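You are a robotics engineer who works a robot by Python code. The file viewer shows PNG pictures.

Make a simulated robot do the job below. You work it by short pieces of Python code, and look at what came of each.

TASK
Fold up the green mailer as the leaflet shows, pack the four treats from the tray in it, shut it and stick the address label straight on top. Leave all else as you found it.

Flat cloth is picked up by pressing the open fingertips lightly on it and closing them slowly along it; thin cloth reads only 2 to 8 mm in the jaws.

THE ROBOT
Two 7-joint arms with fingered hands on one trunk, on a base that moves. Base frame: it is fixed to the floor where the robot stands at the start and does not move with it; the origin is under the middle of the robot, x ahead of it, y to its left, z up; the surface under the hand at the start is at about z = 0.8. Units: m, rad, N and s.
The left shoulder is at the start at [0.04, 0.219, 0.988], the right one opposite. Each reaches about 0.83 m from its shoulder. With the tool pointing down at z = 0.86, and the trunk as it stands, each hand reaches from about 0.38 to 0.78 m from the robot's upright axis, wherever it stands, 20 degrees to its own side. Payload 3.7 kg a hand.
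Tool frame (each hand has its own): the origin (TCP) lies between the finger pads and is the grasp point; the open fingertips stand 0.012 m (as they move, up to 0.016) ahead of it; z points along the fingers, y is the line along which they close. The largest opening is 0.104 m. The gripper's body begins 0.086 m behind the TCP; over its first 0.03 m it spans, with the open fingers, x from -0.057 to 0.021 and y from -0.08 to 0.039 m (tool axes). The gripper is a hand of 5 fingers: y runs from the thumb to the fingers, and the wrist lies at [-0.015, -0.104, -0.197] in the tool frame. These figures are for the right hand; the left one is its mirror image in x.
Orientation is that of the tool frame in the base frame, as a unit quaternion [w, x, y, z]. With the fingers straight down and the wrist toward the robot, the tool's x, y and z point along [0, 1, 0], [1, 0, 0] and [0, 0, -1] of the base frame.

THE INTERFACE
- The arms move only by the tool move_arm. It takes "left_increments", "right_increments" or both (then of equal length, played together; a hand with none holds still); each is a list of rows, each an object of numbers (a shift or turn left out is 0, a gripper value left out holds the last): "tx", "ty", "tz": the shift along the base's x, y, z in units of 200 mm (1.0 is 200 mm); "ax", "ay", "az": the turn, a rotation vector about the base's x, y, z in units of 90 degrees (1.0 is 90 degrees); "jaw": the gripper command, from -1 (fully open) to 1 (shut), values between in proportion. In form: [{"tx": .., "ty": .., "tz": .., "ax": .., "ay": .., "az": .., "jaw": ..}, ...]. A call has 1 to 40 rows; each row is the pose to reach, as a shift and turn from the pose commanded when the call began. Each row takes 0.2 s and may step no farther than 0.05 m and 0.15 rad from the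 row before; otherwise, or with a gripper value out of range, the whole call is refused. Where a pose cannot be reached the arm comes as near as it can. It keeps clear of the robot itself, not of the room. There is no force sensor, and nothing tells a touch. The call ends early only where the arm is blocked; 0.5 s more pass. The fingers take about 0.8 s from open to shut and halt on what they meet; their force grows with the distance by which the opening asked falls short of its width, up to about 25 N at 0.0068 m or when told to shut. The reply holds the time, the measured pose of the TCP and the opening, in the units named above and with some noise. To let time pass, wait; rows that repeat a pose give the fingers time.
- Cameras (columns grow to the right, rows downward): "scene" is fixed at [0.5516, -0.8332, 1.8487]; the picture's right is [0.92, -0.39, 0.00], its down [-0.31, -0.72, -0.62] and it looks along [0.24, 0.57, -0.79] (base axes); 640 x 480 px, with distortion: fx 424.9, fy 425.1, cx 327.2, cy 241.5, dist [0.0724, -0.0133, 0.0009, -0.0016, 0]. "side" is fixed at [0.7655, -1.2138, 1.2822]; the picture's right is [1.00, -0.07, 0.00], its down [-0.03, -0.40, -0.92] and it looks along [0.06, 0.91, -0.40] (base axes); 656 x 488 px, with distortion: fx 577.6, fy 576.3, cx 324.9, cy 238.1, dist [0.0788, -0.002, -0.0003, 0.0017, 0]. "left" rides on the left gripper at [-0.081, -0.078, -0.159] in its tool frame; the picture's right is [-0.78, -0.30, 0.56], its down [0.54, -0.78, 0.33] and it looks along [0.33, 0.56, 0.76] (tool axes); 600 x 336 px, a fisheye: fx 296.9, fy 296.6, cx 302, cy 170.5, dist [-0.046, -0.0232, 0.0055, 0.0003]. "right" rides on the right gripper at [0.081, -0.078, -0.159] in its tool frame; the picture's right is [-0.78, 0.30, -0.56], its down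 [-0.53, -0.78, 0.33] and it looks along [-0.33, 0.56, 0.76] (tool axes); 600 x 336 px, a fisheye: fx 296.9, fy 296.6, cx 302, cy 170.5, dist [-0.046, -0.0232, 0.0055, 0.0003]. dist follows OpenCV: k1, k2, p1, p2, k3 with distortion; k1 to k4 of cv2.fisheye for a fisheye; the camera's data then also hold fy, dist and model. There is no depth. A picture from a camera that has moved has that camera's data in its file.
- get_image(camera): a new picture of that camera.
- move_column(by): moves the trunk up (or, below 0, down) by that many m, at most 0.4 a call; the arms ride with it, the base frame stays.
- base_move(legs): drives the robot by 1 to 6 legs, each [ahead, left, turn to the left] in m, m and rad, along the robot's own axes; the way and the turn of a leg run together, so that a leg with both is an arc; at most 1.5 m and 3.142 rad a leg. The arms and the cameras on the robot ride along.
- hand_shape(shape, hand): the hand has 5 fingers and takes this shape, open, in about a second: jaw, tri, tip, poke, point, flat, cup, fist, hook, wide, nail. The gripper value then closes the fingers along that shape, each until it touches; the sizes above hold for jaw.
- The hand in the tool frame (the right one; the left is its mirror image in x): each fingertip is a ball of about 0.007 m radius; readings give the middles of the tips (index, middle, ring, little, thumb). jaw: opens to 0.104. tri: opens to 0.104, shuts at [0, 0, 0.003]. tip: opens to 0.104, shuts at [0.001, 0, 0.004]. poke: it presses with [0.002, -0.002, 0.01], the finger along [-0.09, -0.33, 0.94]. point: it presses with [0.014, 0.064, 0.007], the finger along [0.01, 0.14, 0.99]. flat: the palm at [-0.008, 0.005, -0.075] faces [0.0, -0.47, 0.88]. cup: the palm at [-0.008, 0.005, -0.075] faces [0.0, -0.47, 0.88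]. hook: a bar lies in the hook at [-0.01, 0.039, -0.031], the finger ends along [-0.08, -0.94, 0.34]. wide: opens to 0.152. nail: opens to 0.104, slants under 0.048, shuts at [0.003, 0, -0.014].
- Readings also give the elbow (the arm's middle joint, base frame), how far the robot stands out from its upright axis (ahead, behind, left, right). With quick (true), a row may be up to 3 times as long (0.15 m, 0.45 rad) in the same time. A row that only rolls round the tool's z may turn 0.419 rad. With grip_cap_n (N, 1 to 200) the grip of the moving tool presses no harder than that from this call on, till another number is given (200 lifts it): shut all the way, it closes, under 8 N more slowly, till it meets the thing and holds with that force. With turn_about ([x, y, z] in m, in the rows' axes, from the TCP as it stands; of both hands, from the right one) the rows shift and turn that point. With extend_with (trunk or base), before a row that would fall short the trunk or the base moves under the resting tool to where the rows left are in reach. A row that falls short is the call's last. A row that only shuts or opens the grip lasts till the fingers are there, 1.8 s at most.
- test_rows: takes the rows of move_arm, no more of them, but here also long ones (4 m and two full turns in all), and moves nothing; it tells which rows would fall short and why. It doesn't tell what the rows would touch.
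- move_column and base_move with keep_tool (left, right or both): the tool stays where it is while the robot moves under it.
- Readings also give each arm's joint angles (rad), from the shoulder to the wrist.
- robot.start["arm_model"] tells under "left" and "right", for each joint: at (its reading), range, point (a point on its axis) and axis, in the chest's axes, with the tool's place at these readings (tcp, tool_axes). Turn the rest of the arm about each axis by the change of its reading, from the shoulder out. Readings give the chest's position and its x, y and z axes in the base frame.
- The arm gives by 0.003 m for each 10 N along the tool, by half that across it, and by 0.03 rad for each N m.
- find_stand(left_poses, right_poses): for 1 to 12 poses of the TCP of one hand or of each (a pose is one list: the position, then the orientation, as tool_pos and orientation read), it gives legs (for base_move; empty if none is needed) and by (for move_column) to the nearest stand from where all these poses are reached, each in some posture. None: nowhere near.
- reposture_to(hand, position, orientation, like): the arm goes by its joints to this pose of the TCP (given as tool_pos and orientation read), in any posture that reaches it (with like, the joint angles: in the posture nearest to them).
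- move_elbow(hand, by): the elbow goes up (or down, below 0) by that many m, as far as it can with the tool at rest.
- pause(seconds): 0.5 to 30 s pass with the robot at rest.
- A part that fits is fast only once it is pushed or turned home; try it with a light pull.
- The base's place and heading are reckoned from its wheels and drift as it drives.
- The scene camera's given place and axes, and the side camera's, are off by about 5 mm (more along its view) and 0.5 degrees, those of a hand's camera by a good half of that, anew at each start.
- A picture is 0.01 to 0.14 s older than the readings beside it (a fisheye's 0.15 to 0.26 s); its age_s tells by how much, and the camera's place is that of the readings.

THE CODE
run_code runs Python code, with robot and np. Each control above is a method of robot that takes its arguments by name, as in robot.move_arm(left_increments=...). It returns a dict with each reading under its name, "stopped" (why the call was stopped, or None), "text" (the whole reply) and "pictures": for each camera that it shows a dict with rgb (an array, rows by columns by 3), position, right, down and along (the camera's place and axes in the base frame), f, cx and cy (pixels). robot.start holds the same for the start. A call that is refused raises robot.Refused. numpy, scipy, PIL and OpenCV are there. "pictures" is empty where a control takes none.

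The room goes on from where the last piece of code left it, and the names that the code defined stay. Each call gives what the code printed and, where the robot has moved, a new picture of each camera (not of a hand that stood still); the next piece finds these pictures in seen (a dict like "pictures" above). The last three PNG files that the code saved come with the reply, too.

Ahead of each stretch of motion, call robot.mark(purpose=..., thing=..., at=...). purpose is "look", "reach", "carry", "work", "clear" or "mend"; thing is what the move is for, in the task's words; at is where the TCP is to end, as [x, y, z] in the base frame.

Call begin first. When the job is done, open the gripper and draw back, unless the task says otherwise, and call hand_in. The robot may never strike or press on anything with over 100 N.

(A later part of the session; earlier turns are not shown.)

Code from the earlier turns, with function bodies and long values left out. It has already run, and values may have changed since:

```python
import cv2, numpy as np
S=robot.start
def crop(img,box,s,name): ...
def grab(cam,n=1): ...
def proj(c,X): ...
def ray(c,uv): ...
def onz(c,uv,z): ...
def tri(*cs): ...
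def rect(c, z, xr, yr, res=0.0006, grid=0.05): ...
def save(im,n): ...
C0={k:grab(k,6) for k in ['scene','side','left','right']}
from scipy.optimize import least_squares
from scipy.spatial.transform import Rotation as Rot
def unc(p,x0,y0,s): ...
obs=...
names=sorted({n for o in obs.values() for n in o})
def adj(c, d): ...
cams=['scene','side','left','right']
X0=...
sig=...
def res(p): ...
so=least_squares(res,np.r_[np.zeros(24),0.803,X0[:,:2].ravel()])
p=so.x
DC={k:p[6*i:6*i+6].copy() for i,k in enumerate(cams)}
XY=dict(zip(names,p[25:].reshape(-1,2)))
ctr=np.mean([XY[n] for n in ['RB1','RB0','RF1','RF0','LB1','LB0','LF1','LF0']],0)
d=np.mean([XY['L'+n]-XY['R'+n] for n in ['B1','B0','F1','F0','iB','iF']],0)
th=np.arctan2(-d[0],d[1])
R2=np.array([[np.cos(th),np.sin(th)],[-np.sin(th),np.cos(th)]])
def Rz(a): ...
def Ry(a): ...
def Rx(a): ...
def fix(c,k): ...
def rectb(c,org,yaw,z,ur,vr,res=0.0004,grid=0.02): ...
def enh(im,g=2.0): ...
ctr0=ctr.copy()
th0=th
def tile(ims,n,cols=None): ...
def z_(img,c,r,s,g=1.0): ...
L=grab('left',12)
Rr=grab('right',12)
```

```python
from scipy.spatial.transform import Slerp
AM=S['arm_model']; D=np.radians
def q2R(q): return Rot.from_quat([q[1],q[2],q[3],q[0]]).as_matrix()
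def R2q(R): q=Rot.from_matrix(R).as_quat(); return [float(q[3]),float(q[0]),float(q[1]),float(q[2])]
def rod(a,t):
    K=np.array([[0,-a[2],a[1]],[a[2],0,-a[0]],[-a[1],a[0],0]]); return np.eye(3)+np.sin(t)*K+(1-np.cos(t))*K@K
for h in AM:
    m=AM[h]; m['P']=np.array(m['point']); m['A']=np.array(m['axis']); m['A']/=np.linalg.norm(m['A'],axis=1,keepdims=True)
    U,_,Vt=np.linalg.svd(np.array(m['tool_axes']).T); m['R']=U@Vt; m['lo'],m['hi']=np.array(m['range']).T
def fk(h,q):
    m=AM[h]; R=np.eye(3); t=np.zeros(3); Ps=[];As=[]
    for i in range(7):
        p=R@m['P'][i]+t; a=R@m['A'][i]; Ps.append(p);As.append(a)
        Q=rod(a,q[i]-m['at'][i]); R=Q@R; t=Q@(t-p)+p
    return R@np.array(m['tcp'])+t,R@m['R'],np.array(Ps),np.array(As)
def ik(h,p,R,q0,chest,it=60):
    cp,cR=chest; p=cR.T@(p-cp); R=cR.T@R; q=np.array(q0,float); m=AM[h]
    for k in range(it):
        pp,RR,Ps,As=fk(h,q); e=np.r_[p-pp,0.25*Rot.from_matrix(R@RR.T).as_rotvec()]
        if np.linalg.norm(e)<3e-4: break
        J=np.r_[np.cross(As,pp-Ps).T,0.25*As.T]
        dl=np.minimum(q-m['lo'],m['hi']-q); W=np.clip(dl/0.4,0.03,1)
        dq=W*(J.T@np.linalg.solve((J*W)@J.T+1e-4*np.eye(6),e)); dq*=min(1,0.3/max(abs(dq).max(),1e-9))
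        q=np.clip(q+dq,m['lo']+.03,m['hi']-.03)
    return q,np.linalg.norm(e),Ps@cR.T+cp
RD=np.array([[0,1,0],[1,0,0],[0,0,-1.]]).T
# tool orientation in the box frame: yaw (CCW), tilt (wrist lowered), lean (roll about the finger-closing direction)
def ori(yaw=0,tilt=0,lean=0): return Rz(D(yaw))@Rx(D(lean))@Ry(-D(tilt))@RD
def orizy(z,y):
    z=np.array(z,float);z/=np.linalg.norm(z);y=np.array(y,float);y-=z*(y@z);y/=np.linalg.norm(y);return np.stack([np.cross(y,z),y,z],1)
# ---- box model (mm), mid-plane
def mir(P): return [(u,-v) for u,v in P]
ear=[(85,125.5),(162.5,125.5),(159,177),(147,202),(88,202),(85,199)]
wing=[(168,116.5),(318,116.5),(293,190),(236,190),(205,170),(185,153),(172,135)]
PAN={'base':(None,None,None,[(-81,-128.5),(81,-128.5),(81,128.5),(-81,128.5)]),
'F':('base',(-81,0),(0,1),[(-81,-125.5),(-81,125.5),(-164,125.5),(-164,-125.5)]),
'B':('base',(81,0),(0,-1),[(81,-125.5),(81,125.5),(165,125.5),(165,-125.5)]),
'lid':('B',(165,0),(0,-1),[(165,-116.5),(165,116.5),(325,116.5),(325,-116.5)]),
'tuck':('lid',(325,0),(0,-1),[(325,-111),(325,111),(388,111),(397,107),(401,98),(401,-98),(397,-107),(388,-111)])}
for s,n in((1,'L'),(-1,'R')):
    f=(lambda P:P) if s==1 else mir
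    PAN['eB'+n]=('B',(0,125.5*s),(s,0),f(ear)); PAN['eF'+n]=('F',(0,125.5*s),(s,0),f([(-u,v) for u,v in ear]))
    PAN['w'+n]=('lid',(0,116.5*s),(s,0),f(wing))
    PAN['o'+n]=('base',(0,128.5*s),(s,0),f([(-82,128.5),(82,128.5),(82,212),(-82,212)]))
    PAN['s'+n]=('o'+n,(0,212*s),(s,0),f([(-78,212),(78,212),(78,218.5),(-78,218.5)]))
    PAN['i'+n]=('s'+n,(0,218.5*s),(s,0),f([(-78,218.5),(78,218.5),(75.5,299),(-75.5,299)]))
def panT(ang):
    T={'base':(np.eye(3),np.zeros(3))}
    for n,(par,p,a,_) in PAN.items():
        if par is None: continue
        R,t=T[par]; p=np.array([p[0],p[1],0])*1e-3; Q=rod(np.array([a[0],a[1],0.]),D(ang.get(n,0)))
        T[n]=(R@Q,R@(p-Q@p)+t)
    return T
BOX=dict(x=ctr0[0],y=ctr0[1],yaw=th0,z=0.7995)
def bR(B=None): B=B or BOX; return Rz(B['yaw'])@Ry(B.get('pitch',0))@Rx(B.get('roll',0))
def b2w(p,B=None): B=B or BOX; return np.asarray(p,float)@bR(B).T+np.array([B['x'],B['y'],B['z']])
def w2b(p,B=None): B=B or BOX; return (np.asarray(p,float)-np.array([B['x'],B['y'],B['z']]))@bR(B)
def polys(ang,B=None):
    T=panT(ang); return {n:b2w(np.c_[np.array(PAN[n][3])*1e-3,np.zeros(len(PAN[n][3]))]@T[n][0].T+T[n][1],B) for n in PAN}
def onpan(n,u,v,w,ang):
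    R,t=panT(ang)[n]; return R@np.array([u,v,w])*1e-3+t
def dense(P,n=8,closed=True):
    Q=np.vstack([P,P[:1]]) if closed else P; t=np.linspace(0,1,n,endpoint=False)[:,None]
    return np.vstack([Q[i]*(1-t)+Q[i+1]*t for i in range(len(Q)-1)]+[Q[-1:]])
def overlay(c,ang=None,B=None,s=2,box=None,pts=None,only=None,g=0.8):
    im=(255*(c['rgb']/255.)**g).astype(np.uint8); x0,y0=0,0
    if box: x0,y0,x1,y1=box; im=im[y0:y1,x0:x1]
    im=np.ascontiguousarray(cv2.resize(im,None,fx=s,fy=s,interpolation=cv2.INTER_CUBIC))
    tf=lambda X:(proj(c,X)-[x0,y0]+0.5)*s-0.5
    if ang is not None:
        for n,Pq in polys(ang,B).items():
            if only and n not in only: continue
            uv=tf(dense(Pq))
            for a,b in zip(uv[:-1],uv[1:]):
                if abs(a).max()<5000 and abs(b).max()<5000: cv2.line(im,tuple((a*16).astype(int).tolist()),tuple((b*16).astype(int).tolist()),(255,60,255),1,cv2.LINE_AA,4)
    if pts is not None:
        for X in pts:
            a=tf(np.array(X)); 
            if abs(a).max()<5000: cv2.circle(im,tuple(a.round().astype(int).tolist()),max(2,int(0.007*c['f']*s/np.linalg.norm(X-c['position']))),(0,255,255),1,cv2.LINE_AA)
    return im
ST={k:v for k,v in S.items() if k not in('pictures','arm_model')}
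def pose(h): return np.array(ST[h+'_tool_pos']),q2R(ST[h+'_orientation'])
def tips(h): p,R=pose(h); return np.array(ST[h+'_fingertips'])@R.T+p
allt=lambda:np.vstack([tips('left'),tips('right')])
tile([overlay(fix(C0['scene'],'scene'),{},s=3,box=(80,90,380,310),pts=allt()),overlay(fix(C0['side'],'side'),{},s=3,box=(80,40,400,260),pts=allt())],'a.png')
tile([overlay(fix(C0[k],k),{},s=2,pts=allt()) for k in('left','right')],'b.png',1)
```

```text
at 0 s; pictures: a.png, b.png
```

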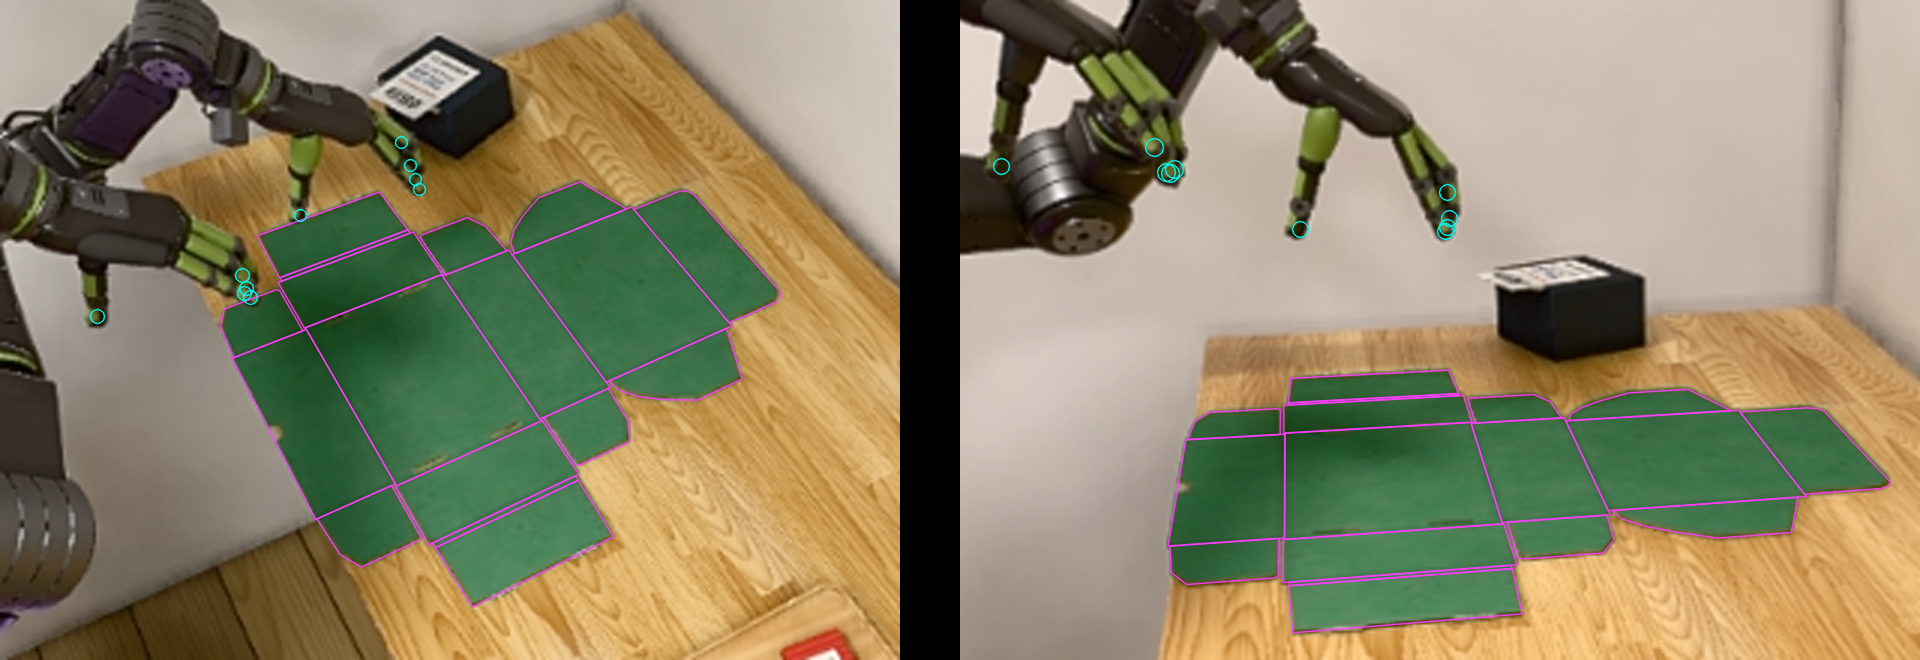

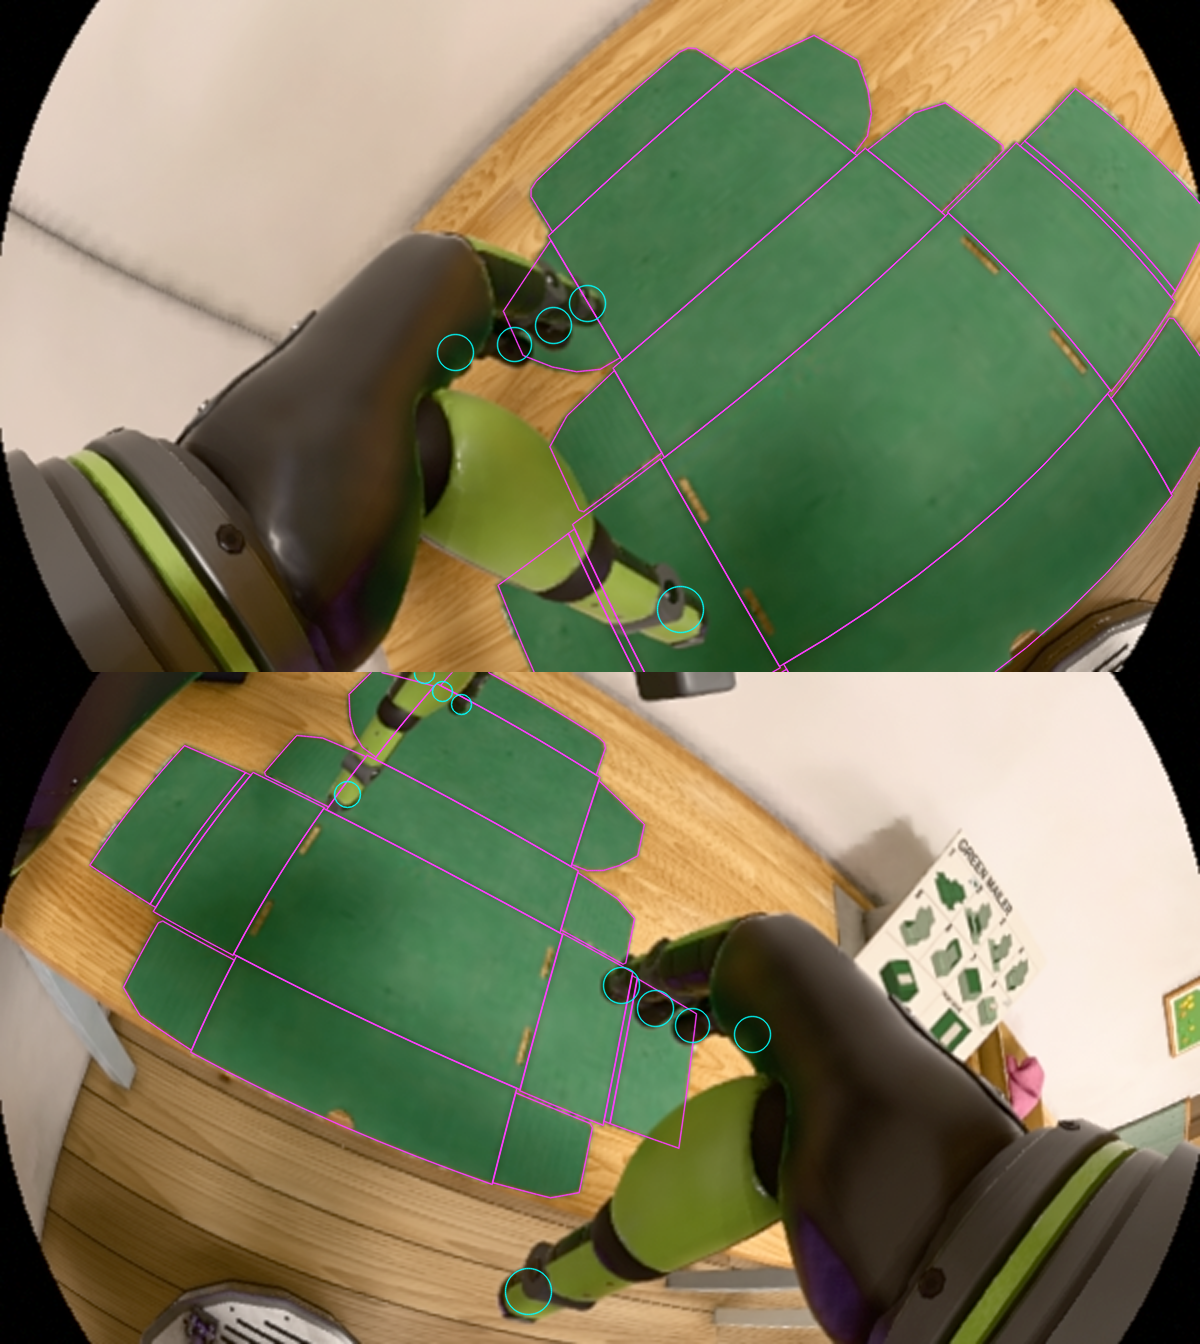

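```python
TAB=dict(BOX)
B1=dict(BOX); B1['x'],B1['y']=b2w([-0.098,-0.06,0])[:2]
def chest_at(dist,dv,dz,B=B1):
    p=b2w([-dist,dv,0],B); p[2]=0.988+dz; return p,Rz(B['yaw'])
def best_ik(h,p,R,chest,n=10):
    out=[];rng=np.random.default_rng(0);m=AM[h];s=1 if h=='left' else -1
    for i in range(n):
        q0=np.array([0.8,0.6,-0.6,1.4,0.5*s,-0.8*s,0.3*s])+rng.normal(size=7)*[.5,.3,.6,.3,1.2,.8,1.2]
        q,e,Ps=ik(h,p,R,np.clip(q0,m['lo']+.1,m['hi']-.1),chest,40)
        if e<1e-3: out.append((np.min(np.minimum(q-m['lo'],m['hi']-q)),q,Ps[3]))
    return max(out,key=lambda o:o[0]) if out else None
def tp(pt,R,off,B=None): # world pose putting tool point 'off' on box point pt
    Rw=bR(B)@R; return b2w(pt,B)-Rw@np.array(off),Rw
FL=np.array([-0.008,0.106,-0.019])
tests={'Lhold':('left',[0.05,0.06,0.01],ori(0),[0,0,0]),
'Lhold2':('left',[-0.02,0.03,0.01],ori(-50),[0,0,0]),
'Rfront':('right',[-0.16,-0.05,-0.02],ori(35),FL),
'Rback0':('right',[0.14,-0.11,0.01],ori(80,5),FL),
'Rback90':('right',[0.09,-0.10,0.06],orizy([-0.88,0.47,0],[0.47,0.88,0]),FL),
'Rside':('right',[-0.07,-0.19,-0.015],ori(20),FL),
'Rin':('right',[0,-0.11,0.02],ori(90),[0,0.059,0]),
'Lin':('left',[0,-0.11,0.02],ori(-90),[0,0.059,0])}
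for dist in (0.52,0.42):
  for dz in (0,0.1,0.2):
    print(dist,dz,end=': ')
    for n,(h,pt,R,off) in tests.items():
        r=best_ik(h,*tp(pt,R,off,B1),chest_at(dist,0,dz))
        print(n,'--' if r is None else '%.2f(ez%.2f)'%(r[0],r[2][2]),end=' ')
    print()
```

```text
0.52 0: Lhold 0.50(ez0.95) Lhold2 0.75(ez0.94) Rfront -- Rback0 0.47(ez0.99) Rback90 -- Rside -- Rin 0.74(ez1.00) Lin 0.66(ez1.00) 
0.52 0.1: Lhold 0.67(ez1.00) Lhold2 0.78(ez0.98) Rfront -- Rback0 0.10(ez1.03) Rback90 -- Rside 0.10(ez1.09) Rin 0.90(ez1.06) Lin 0.65(ez1.05) 
0.52 0.2: Lhold 0.79(ez1.07) Lhold2 0.92(ez1.06) Rfront 0.19(ez1.01) Rback0 -- Rback90 -- Rside 0.33(ez1.07) Rin 0.88(ez1.12) Lin 0.59(ez1.08) 
0.42 0: Lhold 0.33(ez0.95) Lhold2 0.35(ez0.91) Rfront -- Rback0 0.87(ez0.98) Rback90 0.20(ez0.97) Rside -- Rin 0.67(ez1.03) Lin 0.80(ez0.99) 
0.42 0.1: Lhold 0.46(ez0.99) Lhold2 0.39(ez0.97) Rfront -- Rback0 0.96(ez1.04) Rback90 0.07(ez0.98) Rside -- Rin 0.69(ez1.06) Lin 0.81(ez1.05) 
0.42 0.2: Lhold 0.65(ez1.05) Lhold2 0.54(ez0.89) Rfront 0.05(ez1.03) Rback0 0.97(ez1.09) Rback90 -- Rside 0.11(ez1.12) Rin 0.81(ez1.13) Lin 0.77(ez1.05)
at 0 s; pictures: none, as the robot has not moved
```

```python
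from scipy.interpolate import PchipInterpolator
HS=('left','right')
for i in range(3):
    g=robot.get_image(camera='left'); print(list(g.keys()),g['pictures']['left']['position'],g['pictures']['left']['along'])
CMD={}; JAW={'left':-1.,'right':-1.}
def upd(r):
    ST.update({k:v for k,v in r.items() if k not in('pictures',)})
    if r.get('stopped'): print('STOPPED:',r['stopped'])
def sync(hs=HS):
    for h in hs: CMD[h]=pose(h)
sync()
def chest(): return np.array(ST['chest position']),np.array(ST['chest axes']).T
def plan(way,v=0.035,w=0.12,ease=True,lin=False):
    # way: {hand:[(p,R[,jaw]),...]}; equal counts are played in step
    fn={};n=max(len(x) for x in way.values()); W={}
    for h,x in way.items():
        L=[(CMD[h][0],CMD[h][1],JAW[h])]
        for y in x: L.append((np.array(y[0],float),y[1],y[2] if len(y)>2 else L[-1][2]))
        W[h]=L
    cost={h:np.array([max(np.linalg.norm(b[0]-a[0])/v,Rot.from_matrix(b[1]@a[1].T).magnitude()/w,abs(b[2]-a[2])/0.6,1e-3) for a,b in zip(L[:-1],L[1:])]) for h,L in W.items()}
    if len({len(c) for c in cost.values()})==1:
        c=np.max(list(cost.values()),0); cost={h:c for h in cost}
    tot=max(c.sum() for c in cost.values())
    for extra in np.arange(1,2.5,0.06):
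        N=int(np.ceil(tot*extra+(1 if ease and tot>2 else 0)-1e-6)); N=max(N,1)
        wt=np.ones(N)
        if ease and N>3: wt[0]=0.55; wt[-1]=0.45
        s=np.cumsum(wt)/wt.sum(); out={};ok=True
        for h,L in W.items():
            t=np.r_[0,np.cumsum(cost[h])]; t/=t[-1]; s=np.clip(s,0,1)
            Pm=np.array([l[0] for l in L])@bR(TAB)
            Pp=(np.stack([np.interp(s,t,Pm[:,i]) for i in range(3)],1) if lin else PchipInterpolator(t,Pm)(s))@bR(TAB).T
            Rs=Slerp(t,Rot.from_matrix([l[1] for l in L]))(s).as_matrix(); J=np.interp(s,t,[l[2] for l in L])
            out[h]=list(zip(Pp,Rs,J)); pr=CMD[h]
            for o in out[h]:
                if np.linalg.norm(o[0]-pr[0])>0.049 or Rot.from_matrix(o[1]@pr[1].T).magnitude()>0.147: ok=False
                pr=o
        if ok: return out
    raise Exception('no plan')
def rows(h,L):
    p0,R0=CMD[h]; o=[]
    for p,R,j in L:
        t=(p-p0)/0.2; a=Rot.from_matrix(R@R0.T).as_rotvec()/(np.pi/2)
        o.append(dict(tx=float(t[0]),ty=float(t[1]),tz=float(t[2]),ax=float(a[0]),ay=float(a[1]),az=float(a[2]),jaw=float(np.clip(j,-1,1))))
    return o
def test(pl):
    r=robot.test_rows(**{h+'_increments':rows(h,L[:40]) for h,L in pl.items()}); print('TEST',len(list(pl.values())[0]),'rows:',r['text'][:600]); return r
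def show():
    for h in HS:
        p,R=pose(h); print(h,'box',w2b(p)*1000,'err mm',(p-CMD[h][0])@bR()*1000,'rot',np.degrees(Rot.from_matrix(R@CMD[h][1].T).as_rotvec()@bR()).round(2),'gap',ST[h+'_finger_gap'],'q',np.round(ST[h+'_joint angles'],2),'elbowT',w2b(ST[h+'_elbow'],TAB).round(3))
    print('t',ST['t'],'chest',ST['chest position'])
def run(pl,quiet=False,**kw):
    N=len(list(pl.values())[0])
    for a in range(0,N,40):
        r=robot.move_arm(**{h+'_increments':rows(h,L[a:a+40]) for h,L in pl.items()},**kw); upd(r)
        for h,L in pl.items(): l=L[a:a+40][-1]; CMD[h]=(l[0],l[1]); JAW[h]=l[2]
        if r.get('stopped'): print(r['text']); show(); sync(list(pl)); raise Exception('stopped')
    if not quiet: show()
    return r
def go(left=None,right=None,v=0.035,w=0.12,ease=True,lin=False,quiet=False,**kw):
    way={h:x for h,x in(('left',left),('right',right)) if x}
    return run(plan(way,v,w,ease,lin),quiet,**kw)
def mark(p,thing,at): robot.mark(purpose=p,thing=thing,at=[float(x) for x in at])
rp=np.array(ST['robot x, y, heading']); tgt=b2w([-0.567,-0.06,0],TAB); dxy=Rz(-rp[2])@np.r_[tgt[:2]-rp[:2],0]
print(dxy,th0-rp[2], w2b([0,0,0],TAB))
```

```text
['stopped', 'text', 'taken', 'pictures'] [0.5186 0.1401 1.1477] [ 0.5542  0.3347 -0.7622]
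['stopped', 'text', 'taken', 'pictures'] [0.5186 0.1401 1.1477] [ 0.5542  0.3347 -0.7622]
['stopped', 'text', 'taken', 'pictures'] [0.5186 0.1401 1.1477] [ 0.5542  0.3347 -0.7622]
[ 0.05   -0.0009  0.    ] 0.14501842225418995 [-0.6164 -0.0577 -0.7995]
at 0 s; pictures: none, as the robot has not moved
```

```python
mark('reach','green mailer',b2w([-0.018,0,0.01]))
r=robot.base_move(legs=[[0.05,-0.003,0.145]]); upd(r); print(r['text'])
r=robot.move_column(by=0.12); upd(r)
r=robot.hand_shape(shape='flat',hand='right'); upd(r); print(r['text'])
sync(); show()
```

```text
t: 1.6
left_tool_pos: [0.6091, 0.304, 0.9892]
left_orientation: [0.0, 0.653, 0.757, -0.002]
left_finger_gap: 0.1034
left_shape: jaw
left_fingertips: [[-0.006, 0.058, 0.0031], [0.0108, 0.0591, 0.0035], [0.0282, 0.0595, -0.0007], [0.0428, 0.0577, -0.0196], [0.0004, -0.0585, 0.0025]]
left_joint angles: [1.529, 0.536, -0.773, 1.398, 0.916, -1.801, 0.545]
left_elbow: [0.3141, 0.4122, 0.99]
right_tool_pos: [0.4565, 0.1265, 1.0621]
right_orientation: [0.0, 0.654, 0.757, -0.001]
right_finger_gap: 0.1034
right_shape: jaw
right_fingertips: [[0.0058, 0.0578, 0.0037], [-0.0111, 0.0584, 0.0036], [-0.0277, 0.0592, -0.0002], [-0.0427, 0.0572, -0.0194], [0.0003, -0.0589, 0.0017]]
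right_joint angles: [2.149, 0.087, -1.316, 1.513, -1.656, 1.815, -1.735]
right_elbow: [0.3809, -0.1819, 1.1674]
trunk travel left (down, up): [-0.225, 0.246]
robot x, y, heading: [0.0498, 0.0003, 0.15]
stands out: [0.673, 0.427, 0.45, 0.289]
chest position: [0.0513, 0.0025, 0.9879]
chest axes: [[0.9894, 0.1449, -0.0019], [-0.1449, 0.9894, -0.0012], [0.0017, 0.0014, 1.0]]
t: 4.6
left_tool_pos: [0.609, 0.3051, 1.1077]
left_orientation: [0.001, 0.653, 0.757, -0.003]
left_finger_gap: 0.1034
left_shape: jaw
left_fingertips: [[-0.006, 0.058, 0.0031], [0.0108, 0.0591, 0.0035], [0.0282, 0.0595, -0.0007], [0.0428, 0.0577, -0.0196], [0.0004, -0.0585, 0.0025]]
left_joint angles: [1.529, 0.536, -0.773, 1.398, 0.916, -1.801, 0.546]
left_elbow: [0.3121, 0.4121, 1.1087]
right_tool_pos: [0.4573, 0.1276, 1.1792]
right_orientation: [0.0, 0.654, 0.757, -0.001]
right_finger_gap: 0.0001
right_shape: flat
right_fingertips: [[0.0116, 0.0921, -0.0216], [-0.0111, 0.1014, -0.0159], [-0.0321, 0.0909, -0.0165], [-0.0541, 0.0743, -0.0333], [0.0475, 0.0529, -0.0447]]
right_joint angles: [2.149, 0.087, -1.316, 1.513, -1.655, 1.815, -1.735]
right_elbow: [0.3836, -0.1817, 1.2867]
trunk travel left (down, up): [-0.345, 0.126]
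robot x, y, heading: [0.0498, 0.0003, 0.15]
stands out: [0.674, 0.376, 0.45, 0.288]
chest position: [0.0514, 0.0022, 1.1076]
chest axes: [[0.9894, 0.1449, -0.0024], [-0.1449, 0.9894, -0.0012], [0.0022, 0.0016, 1.0]]
left box [ 30.4857 155.5257 308.2   ] err mm [0. 0. 0.] rot [0. 0. 0.] gap 0.1034 q [ 1.53  0.54 -0.77  1.4   0.92 -1.8   0.55] elbowT [-0.248  0.305  0.309]
right box [-145.4262    1.987   379.7   ] err mm [0. 0. 0.] rot [0. 0. 0.] gap 0.0001 q [ 2.15  0.09 -1.32  1.51 -1.66  1.82 -1.74] elbowT [-0.263 -0.293  0.487]
t 4.6 chest [0.0514, 0.0022, 1.1076]
at 5 s; pictures: scene, right, left, side
```

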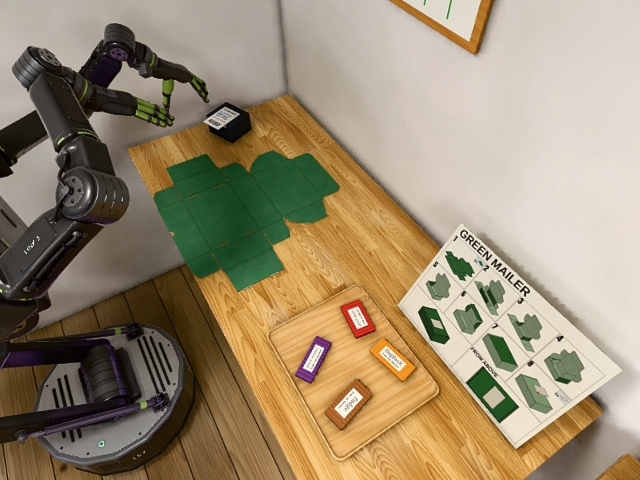

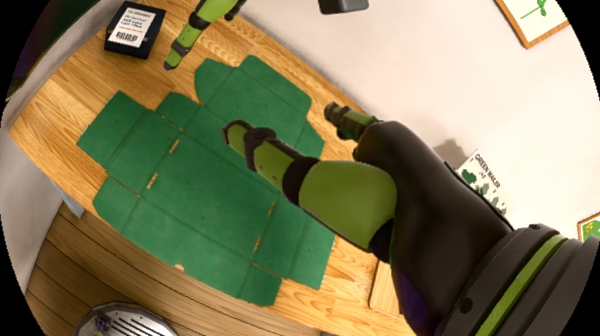

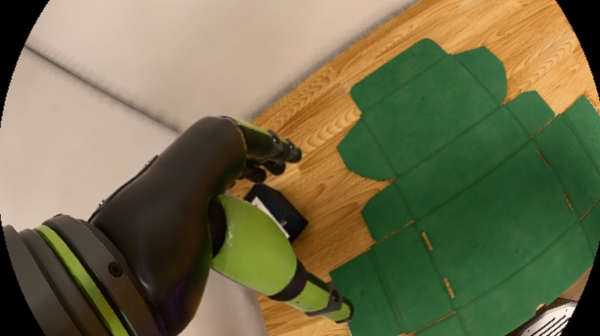

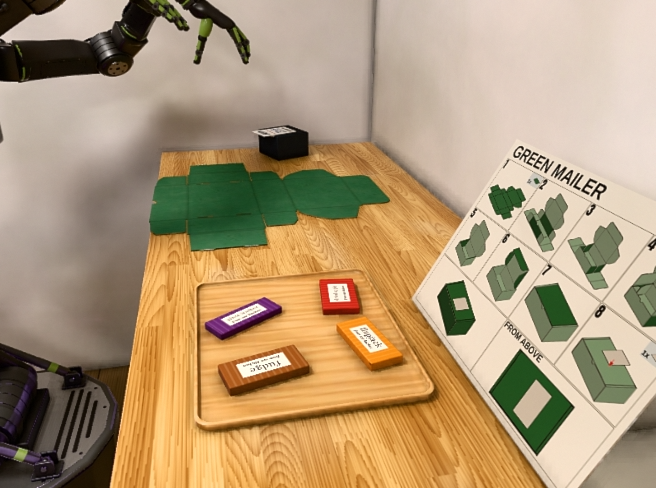

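```python
ODO=np.zeros(4)  # correction of the fixed cameras into the present odometry frame: dx,dy,dz,dyaw
def cam(k,n=3):
    c=fix(grab(k,n),k)
    if k in('scene','side'):
        R=Rz(ODO[3]); o=np.array([0.55,0.1,0]); c['position']=R@(c['position']-o)+o+ODO[:3]
        for a in('right','down','along'): c[a]=R@c[a]
    return c
def look(n=3):
    global C; C={k:cam(k,n) for k in('scene','side','left','right')}; return C
def view(ang=None,B=None,sb=(90,40,390,340),db=(90,20,400,300),pts=True):
    P_=allt() if pts else None
    tile([overlay(C['scene'],ang,B,s=3,box=sb,pts=P_),overlay(C['side'],ang,B,s=3,box=db,pts=P_)],'a.png')
    tile([overlay(C[k],ang,B,s=2,pts=P_) for k in HS],'b.png',1)
look(); view({})
C1=dict(C)
```

```text
at 5 s; pictures: a.png, b.png
```

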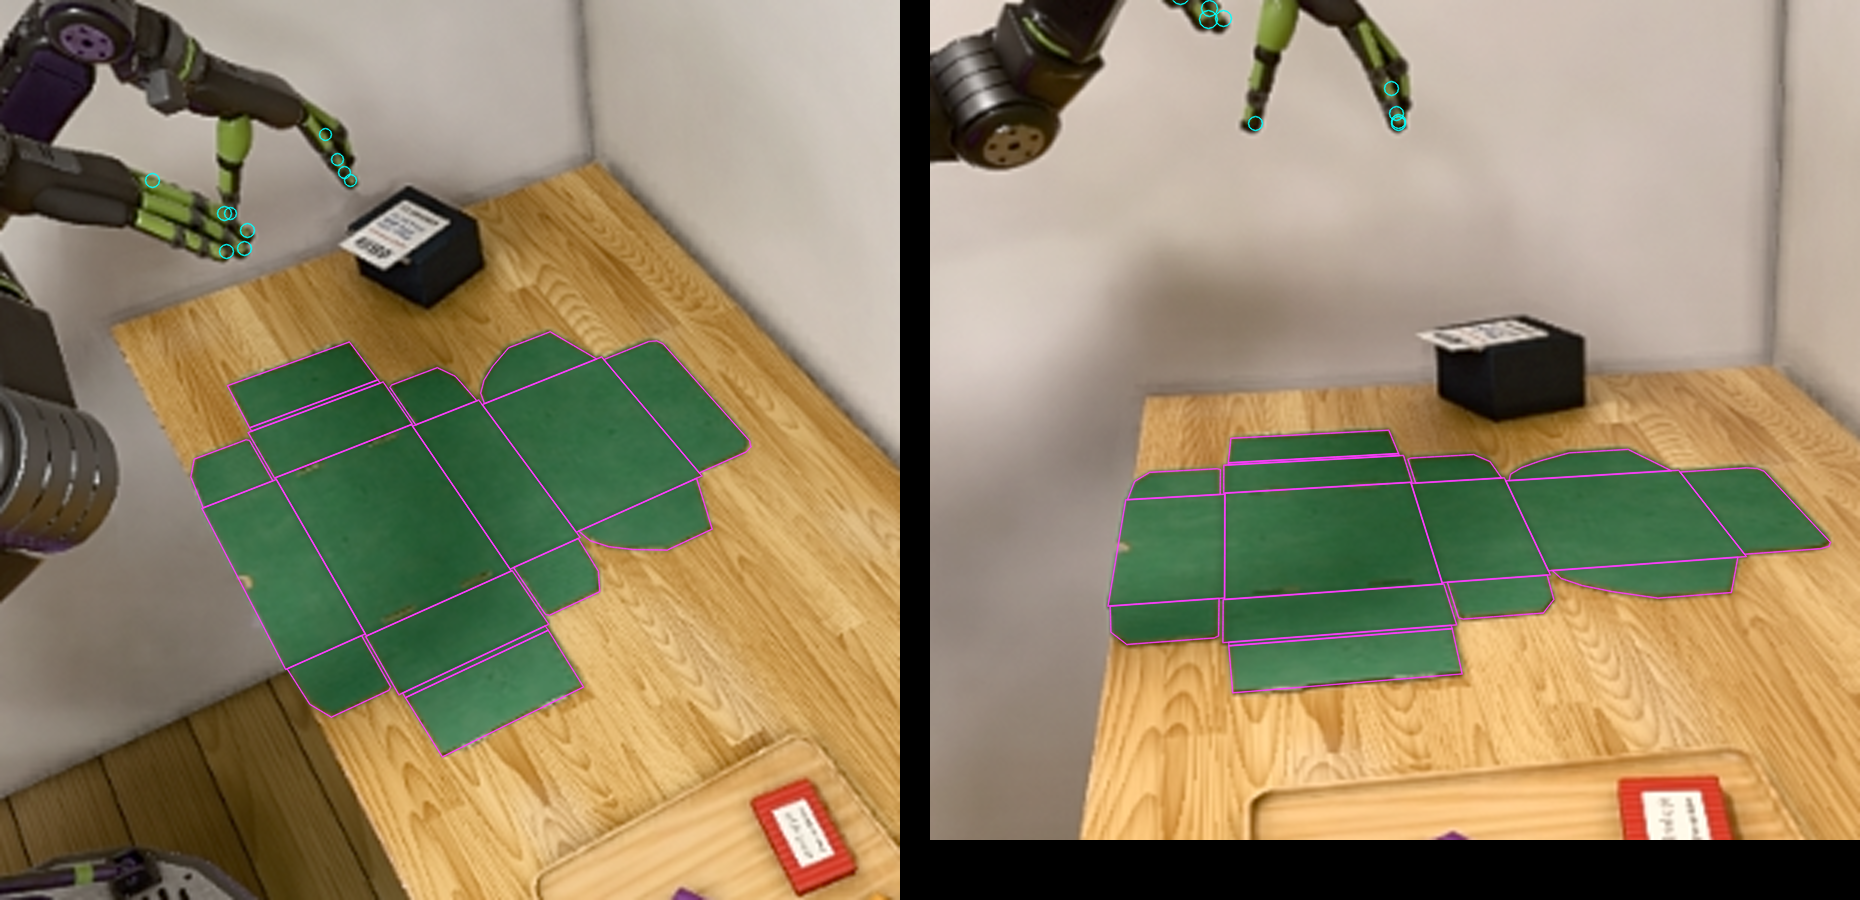

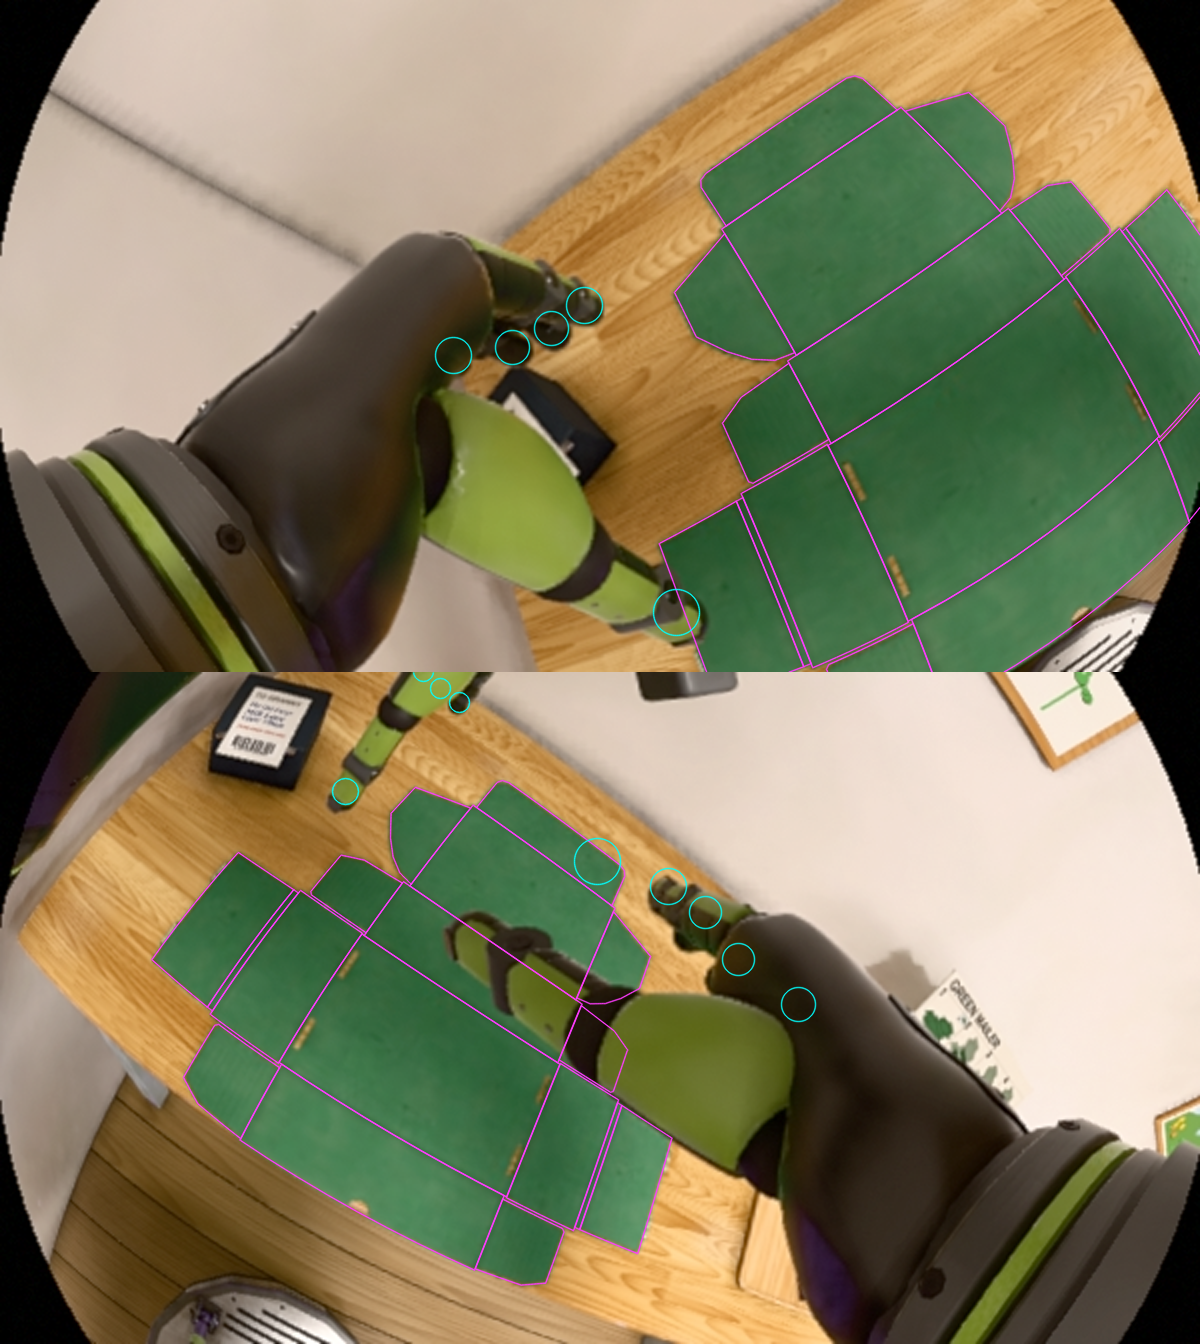

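```python
B1=dict(TAB); B1['x'],B1['y']=b2w([-0.107,-0.06,0],TAB)[:2]
FL=np.array([-0.011,0.105,-0.016])
pL,RL=tp([-0.018,0,0.022],ori(0),[0,0,0])
pR,RR=tp([0.145,-0.26,0.07],ori(80,10),FL,B1)
def via(h,p,R,f,dp=(0,0,0),fr=None):
    p0,R0=CMD[h]; return p0+(p-p0)*f+bR()@np.array(dp),Slerp([0,1],Rot.from_matrix([R0,R]))(f if fr is None else fr).as_matrix()
pl=plan({'left':[via('left',pL,RL,0.45,(0,0.03,0.0)),(pL,RL)],'right':[via('right',pR,RR,0.6,(0.02,-0.03,0.06),0.55),(pR,RR)]},v=0.04)
r=test(pl); print(r.keys())
```

```text
TEST 16 rows: right hand would fall short: row 9, 10, 11, 12, 13, 14, 15, 16 (row 9: joint 7 at its end (1 is at the shoulder); short by 0.029 m and 0.07 rad; another posture of the arm reaches the last pose; with extend_with the robot looks for a place from which the rows are in reach)
left fingertips at the last pose, as now bent (base frame): [[0.641, 0.145, 0.82], [0.64, 0.162, 0.819], [0.638, 0.179, 0.823], [0.633, 0.193, 0.842], [0.524, 0.134, 0.821]]
right fingertips at the last pose, as now bent (base frame): [[0.662, -0.178, 0.875], [0.685, -0.17, 0.871], [0.706, -0.181, 0.871], [0.727, -0.201, 0.8
dict_keys(['stopped', 'text', 'right hand would fall short', 'left fingertips at the last pose, as now bent (base frame)', 'right fingertips at the last pose, as now bent (base frame)', 'pictures'])
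at 5 s; pictures: scene, side
```

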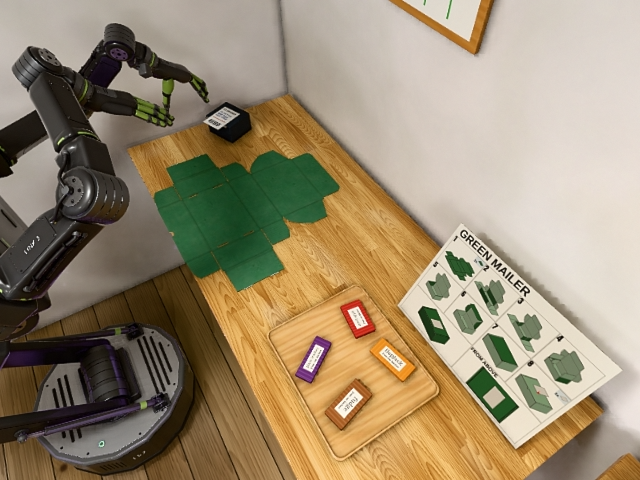

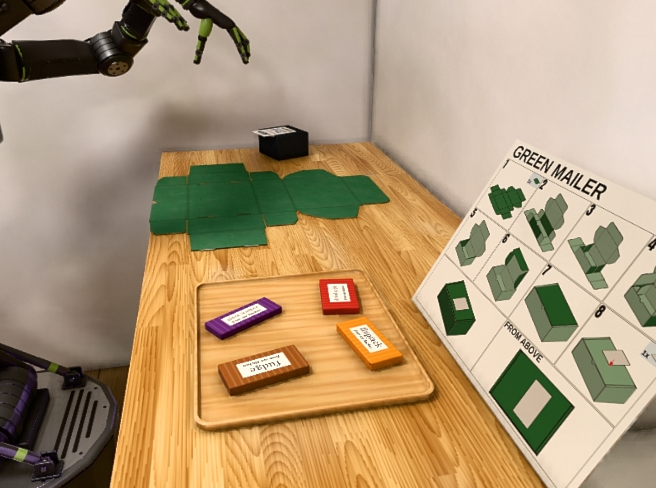

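```python
# hand frame for the flat shape: a along fingers, n palmar
HA=np.array([0,0.88,0.47]);HA/=np.linalg.norm(HA);HN=np.array([0,-HA[2],HA[1]])
def ori_an(a,n):
    a=np.array(a,float);a/=np.linalg.norm(a);n=np.array(n,float);n-=a*(n@a);n/=np.linalg.norm(n)
    return np.stack([np.cross(a,n),a,n],1)@np.stack([np.cross(HA,HN),HA,HN],1).T
def wallpose(phi,s,pit,r=0.06,v=-0.105,gap=0.009):
    e=np.array([np.cos(D(phi)),0,np.sin(D(phi))]); o=np.array([np.sin(D(phi)),0,-np.cos(D(phi))])
    a=np.cos(D(s))*(np.cos(D(pit))*np.array([0,1,0])-np.sin(D(pit))*e)+np.sin(D(s))*o
    return np.array([0.081,v,0])+r*e+gap*o,ori_an(a,o)
def seqik(h,poses,q0,ch=None):
    q=np.array(q0,float);o=[]
    for n,(p,R) in poses:
        q,e,Ps=ik(h,p,R,q,ch or chest(),150); o.append(q); print('%-8s'%n,q.round(2),'err %.3f'%e,'elb',w2b(Ps[3],TAB).round(2),'wr',w2b(Ps[5],TAB).round(2))
    return o
poses=[('standby',(pR,RR))]+[('b%d'%a,tp(*wallpose(a,s,pi),FL,B1)) for a,s,pi in((15,12,-8),(45,10,8),(70,5,18),(90,0,25),(120,-5,25))]
poses+=[('front',tp([-0.155,-0.07,-0.015],ori(60),FL,B1)),('ear',tp([-0.095,-0.18,0.04],ori(20),[0,-0.058,0],B1)),('in',tp([0,-0.11,0.02],ori(90),[0,0.059,0],B1)),('out',tp([0,-0.14,0.05],ori(90),[0,-0.059,0],B1)),('y0',tp([0,-0.1,0.02],ori(0),[0,0,0],B1)),('y-90',tp([0,0.1,0.02],ori(-90),[0,0,0],B1))]
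for q0 in ([1.2,0.3,-0.8,0.9,1.5,-1.2,0],[1.2,0.3,-0.8,0.9,-1.6,1.2,2.5],[1.2,0.3,-0.8,0.9,-1.6,1.2,-2.5]):
    seqik('right',poses,q0);print()
```

```text
standby  [ 1.19  0.63 -0.7   0.49  1.69 -1.65 -1.64] err 0.000 elb [-0.28 -0.46  0.22] wr [ 0.   -0.55  0.21]
b15      [ 0.8   0.55 -0.61  1.    1.73 -1.19 -1.63] err 0.000 elb [-0.32 -0.44  0.13] wr [-0.03 -0.41  0.11]
b45      [ 0.8   0.55 -0.55  1.06  1.74 -1.17 -2.16] err 0.000 elb [-0.32 -0.44  0.13] wr [-0.03 -0.42  0.14]
b70      [ 0.74  0.6  -0.49  1.25  1.74 -1.11 -2.5 ] err 0.000 elb [-0.34 -0.46  0.12] wr [-0.05 -0.41  0.16]
b90      [ 0.65  0.66 -0.44  1.45  1.72 -1.04 -2.73] err 0.000 elb [-0.36 -0.47  0.12] wr [-0.08 -0.41  0.18]
b120     [ 0.32  0.41  0.01  1.68  1.57 -1.15 -2.97] err 0.063 elb [-0.42 -0.41  0.04] wr [-0.14 -0.41  0.14]
front    [-0.32  0.16  0.08  2.48  0.74 -1.77 -0.72] err 0.023 elb [-0.61 -0.34  0.01] wr [-0.35 -0.32  0.15]
ear      [ 0.27  0.04 -0.08  2.27  0.23 -1.89 -0.12] err 0.000 elb [-0.42 -0.29  0.01] wr [-0.24 -0.27  0.24]
in       [ 0.59  0.29 -0.14  1.63  1.08 -1.94 -1.05] err 0.000 elb [-0.34 -0.37  0.07] wr [-0.09 -0.33  0.22]
out      [ 0.67  0.13 -0.26  1.66  0.99 -1.93 -0.88] err 0.000 elb [-0.32 -0.32  0.07] wr [-0.09 -0.25  0.25]
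y0       [ 0.3  -0.14 -0.29  2.07 -0.23 -1.77  0.19] err 0.000 elb [-0.42 -0.23  0.02] wr [-0.21 -0.17  0.22]
y-90     [ 1.42 -0.37 -1.73  0.65  1.29 -1.98  2.69] err 0.073 elb [-0.24 -0.15  0.26] wr [-0.08  0.09  0.21]

standby  [ 1.19  0.63 -0.72  0.5  -1.43  1.64  1.5 ] err 0.000 elb [-0.28 -0.46  0.22] wr [ 0.   -0.55  0.21]
b15      [ 0.8   0.56 -0.64  1.   -1.39  1.18  1.51] err 0.000 elb [-0.32 -0.44  0.13] wr [-0.03 -0.41  0.11]
b45      [ 0.81  0.56 -0.57  1.06 -1.39  1.16  0.98] err 0.000 elb [-0.32 -0.44  0.13] wr [-0.03 -0.42  0.14]
b70      [ 0.74  0.61 -0.51  1.25 -1.39  1.1   0.63] err 0.000 elb [-0.34 -0.46  0.13] wr [-0.05 -0.41  0.16]
b90      [ 0.66  0.67 -0.46  1.45 -1.41  1.03  0.41] err 0.000 elb [-0.36 -0.47  0.12] wr [-0.08 -0.41  0.18]
b120     [ 0.36  0.68 -0.27  1.66 -1.29  0.87 -0.14] err 0.000 elb [-0.42 -0.48  0.08] wr [-0.14 -0.41  0.14]
front    [-0.33  0.5  -0.06  2.48 -2.31  1.51  2.68] err 0.025 elb [-0.6  -0.43  0.04] wr [-0.35 -0.32  0.15]
ear      [ 0.27  0.04 -0.07  2.27 -2.83  1.89  2.97] err 0.028 elb [-0.42 -0.3   0.01] wr [-0.24 -0.27  0.24]
in       [ 0.6   0.32 -0.17  1.63 -2.03  1.91  2.1 ] err 0.000 elb [-0.34 -0.38  0.07] wr [-0.09 -0.33  0.22]
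out      [ 0.68  0.16 -0.29  1.66 -2.12  1.91  2.28] err 0.000 elb [-0.32 -0.33  0.08] wr [-0.09 -0.25  0.25]
y0       [ 0.23 -0.13 -0.26  2.2  -2.83  1.74  2.97] err 0.194 elb [-0.44 -0.24  0.01] wr [-0.24 -0.19  0.22]
y-90     [ 1.42 -0.37 -1.73  0.65  1.29 -1.98  2.69] err 0.073 elb [-0.24 -0.15  0.26] wr [-0.08  0.09  0.21]

standby  [ 1.23  0.57 -0.54  0.36 -1.57  1.61 -2.97] err 0.475 elb [-0.26 -0.45  0.23] wr [ 0.   -0.56  0.21]
b15      [ 0.91  0.41 -0.45  0.75 -1.57  1.28 -2.97] err 0.477 elb [-0.28 -0.4   0.14] wr [ 0.01 -0.42  0.13]
b45      [ 1.04  0.38 -0.37  0.65 -1.57  1.3  -2.97] err 0.625 elb [-0.26 -0.39  0.17] wr [ 0.03 -0.43  0.18]
b70      [ 1.01  0.42 -0.34  0.92 -1.57  1.27 -2.97] err 0.684 elb [-0.27 -0.41  0.17] wr [ 0.02 -0.42  0.23]
b90      [ 0.91  0.51 -0.36  1.3  -1.57  1.18 -2.97] err 0.702 elb [-0.3  -0.43  0.15] wr [-0.03 -0.4   0.27]
b120     [ 0.38  0.71 -0.31  1.66 -1.25  0.84 -0.16] err 0.000 elb [-0.42 -0.48  0.09] wr [-0.14 -0.41  0.14]
front    [-0.32  0.55 -0.09  2.48 -2.3   1.47  2.72] err 0.025 elb [-0.59 -0.45  0.05] wr [-0.35 -0.32  0.15]
ear      [ 0.27  0.04 -0.07  2.27 -2.83  1.89  2.97] err 0.028 elb [-0.42 -0.3   0.01] wr [-0.24 -0.27  0.24]
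in       [ 0.6   0.32 -0.17  1.63 -2.03  1.91  2.1 ] err 0.000 elb [-0.34 -0.38  0.07] wr [-0.09 -0.33  0.22]
out      [ 0.68  0.16 -0.29  1.66 -2.12  1.91  2.28] err 0.000 elb [-0.32 -0.33  0.08] wr [-0.09 -0.25  0.25]
y0       [ 0.23 -0.13 -0.26  2.2  -2.83  1.74  2.97] err 0.194 elb [-0.44 -0.24  0.01] wr [-0.24 -0.19  0.22]
y-90     [ 1.42 -0.37 -1.73  0.65  1.29 -1.98  2.69] err 0.073 elb [-0.24 -0.15  0.26] wr [-0.08  0.09  0.21]
at 5 s; pictures: none, as the robot has not moved
```

```python
pR,RR=tp([0.125,-0.26,0.11],ori(75,10),FL,B1)
qg,e,Ps=ik('right',pR,RR,[1.19,0.8,-0.8,0.8,1.69,-1.65,-1.64],chest(),200); print(qg,e)
q0=np.array(ST['right_joint angles']);cp,cR=chest()
for t in np.linspace(0,1,9):
    p,R,Ps,_=fk('right',q0+(qg-q0)*t); print(t,w2b(cR@p+cp,TAB),w2b(cR@(p+R@FL)+cp,TAB))
```

```text
[ 1.058   0.8448 -0.7041  0.9658  1.8285 -1.5484 -1.3212] 5.191072243441389e-07
0.0 [-0.1482  0.0005  0.3841] [-0.0432 -0.0106  0.4   ]
0.125 [-0.1925  0.0724  0.4021] [-0.0926  0.084   0.3665]
0.25 [-0.184   0.0893  0.5153] [-0.1093  0.1309  0.4514]
0.375 [-0.0753  0.0117  0.6267] [-0.027   0.0819  0.5624]
0.5 [ 0.0864 -0.1425  0.6259] [ 0.1196 -0.0524  0.5793]
0.625 [ 0.2015 -0.304   0.4862] [ 0.232  -0.2046  0.4618]
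0.75 [ 0.2052 -0.4038  0.2835] [ 0.2391 -0.3027  0.2782]
0.875 [ 0.1117 -0.4262  0.1272] [ 0.1485 -0.3268  0.1397]
1.0 [-0.0187 -0.4143  0.076 ] [ 0.0179 -0.32    0.11  ]
at 5 s; pictures: none, as the robot has not moved
```

```python
pM,RM=tp([-0.10,-0.27,0.30],ori(5),[0,0,0],TAB)
qm,e,Ps=ik('right',pM,RM,q0,chest(),200); print(qm,e)
for t in np.linspace(0,1,9):
    p,R,Ps,_=fk('right',qm+(qg-qm)*t); print(t,w2b(cR@p+cp,TAB),w2b(cR@(p+R@FL)+cp,TAB))
pl=plan({'left':[via('left',pL,RL,0.45,(0,0.03,0.0)),(pL,RL)],'right':[via('right',pM,RM,0.6),(pM,RM)]},v=0.04)
r=test(pl)
```

```text
[ 1.8467  0.9266 -1.2544  1.9528 -1.7383  1.6225 -2.2275] 0.00020686854388431467
0.0 [-0.1001 -0.2699  0.2999] [ 0.0054 -0.2717  0.316 ]
0.125 [-0.1175 -0.1633  0.3364] [-0.0113 -0.1558  0.3291]
0.25 [-0.104  -0.1247  0.4485] [-0.0029 -0.1079  0.4184]
0.375 [-0.029  -0.1885  0.555 ] [ 0.0599 -0.1569  0.5051]
0.5 [ 0.0802 -0.3258  0.5639] [ 0.1514 -0.2723  0.505 ]
0.625 [ 0.1596 -0.4579  0.4473] [ 0.2131 -0.3808  0.3964]
0.75 [ 0.1609 -0.5132  0.266 ] [ 0.2026 -0.4189  0.238 ]
0.875 [ 0.0872 -0.4803  0.1212] [ 0.1245 -0.3803  0.1236]
1.0 [-0.0187 -0.4143  0.076 ] [ 0.0179 -0.32    0.11  ]
TEST 11 rows: every row is in reach
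left fingertips at the last pose, as now bent (base frame): [[0.641, 0.145, 0.82], [0.64, 0.162, 0.819], [0.638, 0.179, 0.823], [0.633, 0.193, 0.842], [0.524, 0.134, 0.821]]
right fingertips at the last pose, as now bent (base frame): [[0.629, -0.104, 1.124], [0.642, -0.124, 1.118], [0.637, -0.147, 1.12], [0.626, -0.172, 1.137], [0.582, -0.079, 1.148]]
at 5 s; pictures: scene, side
```

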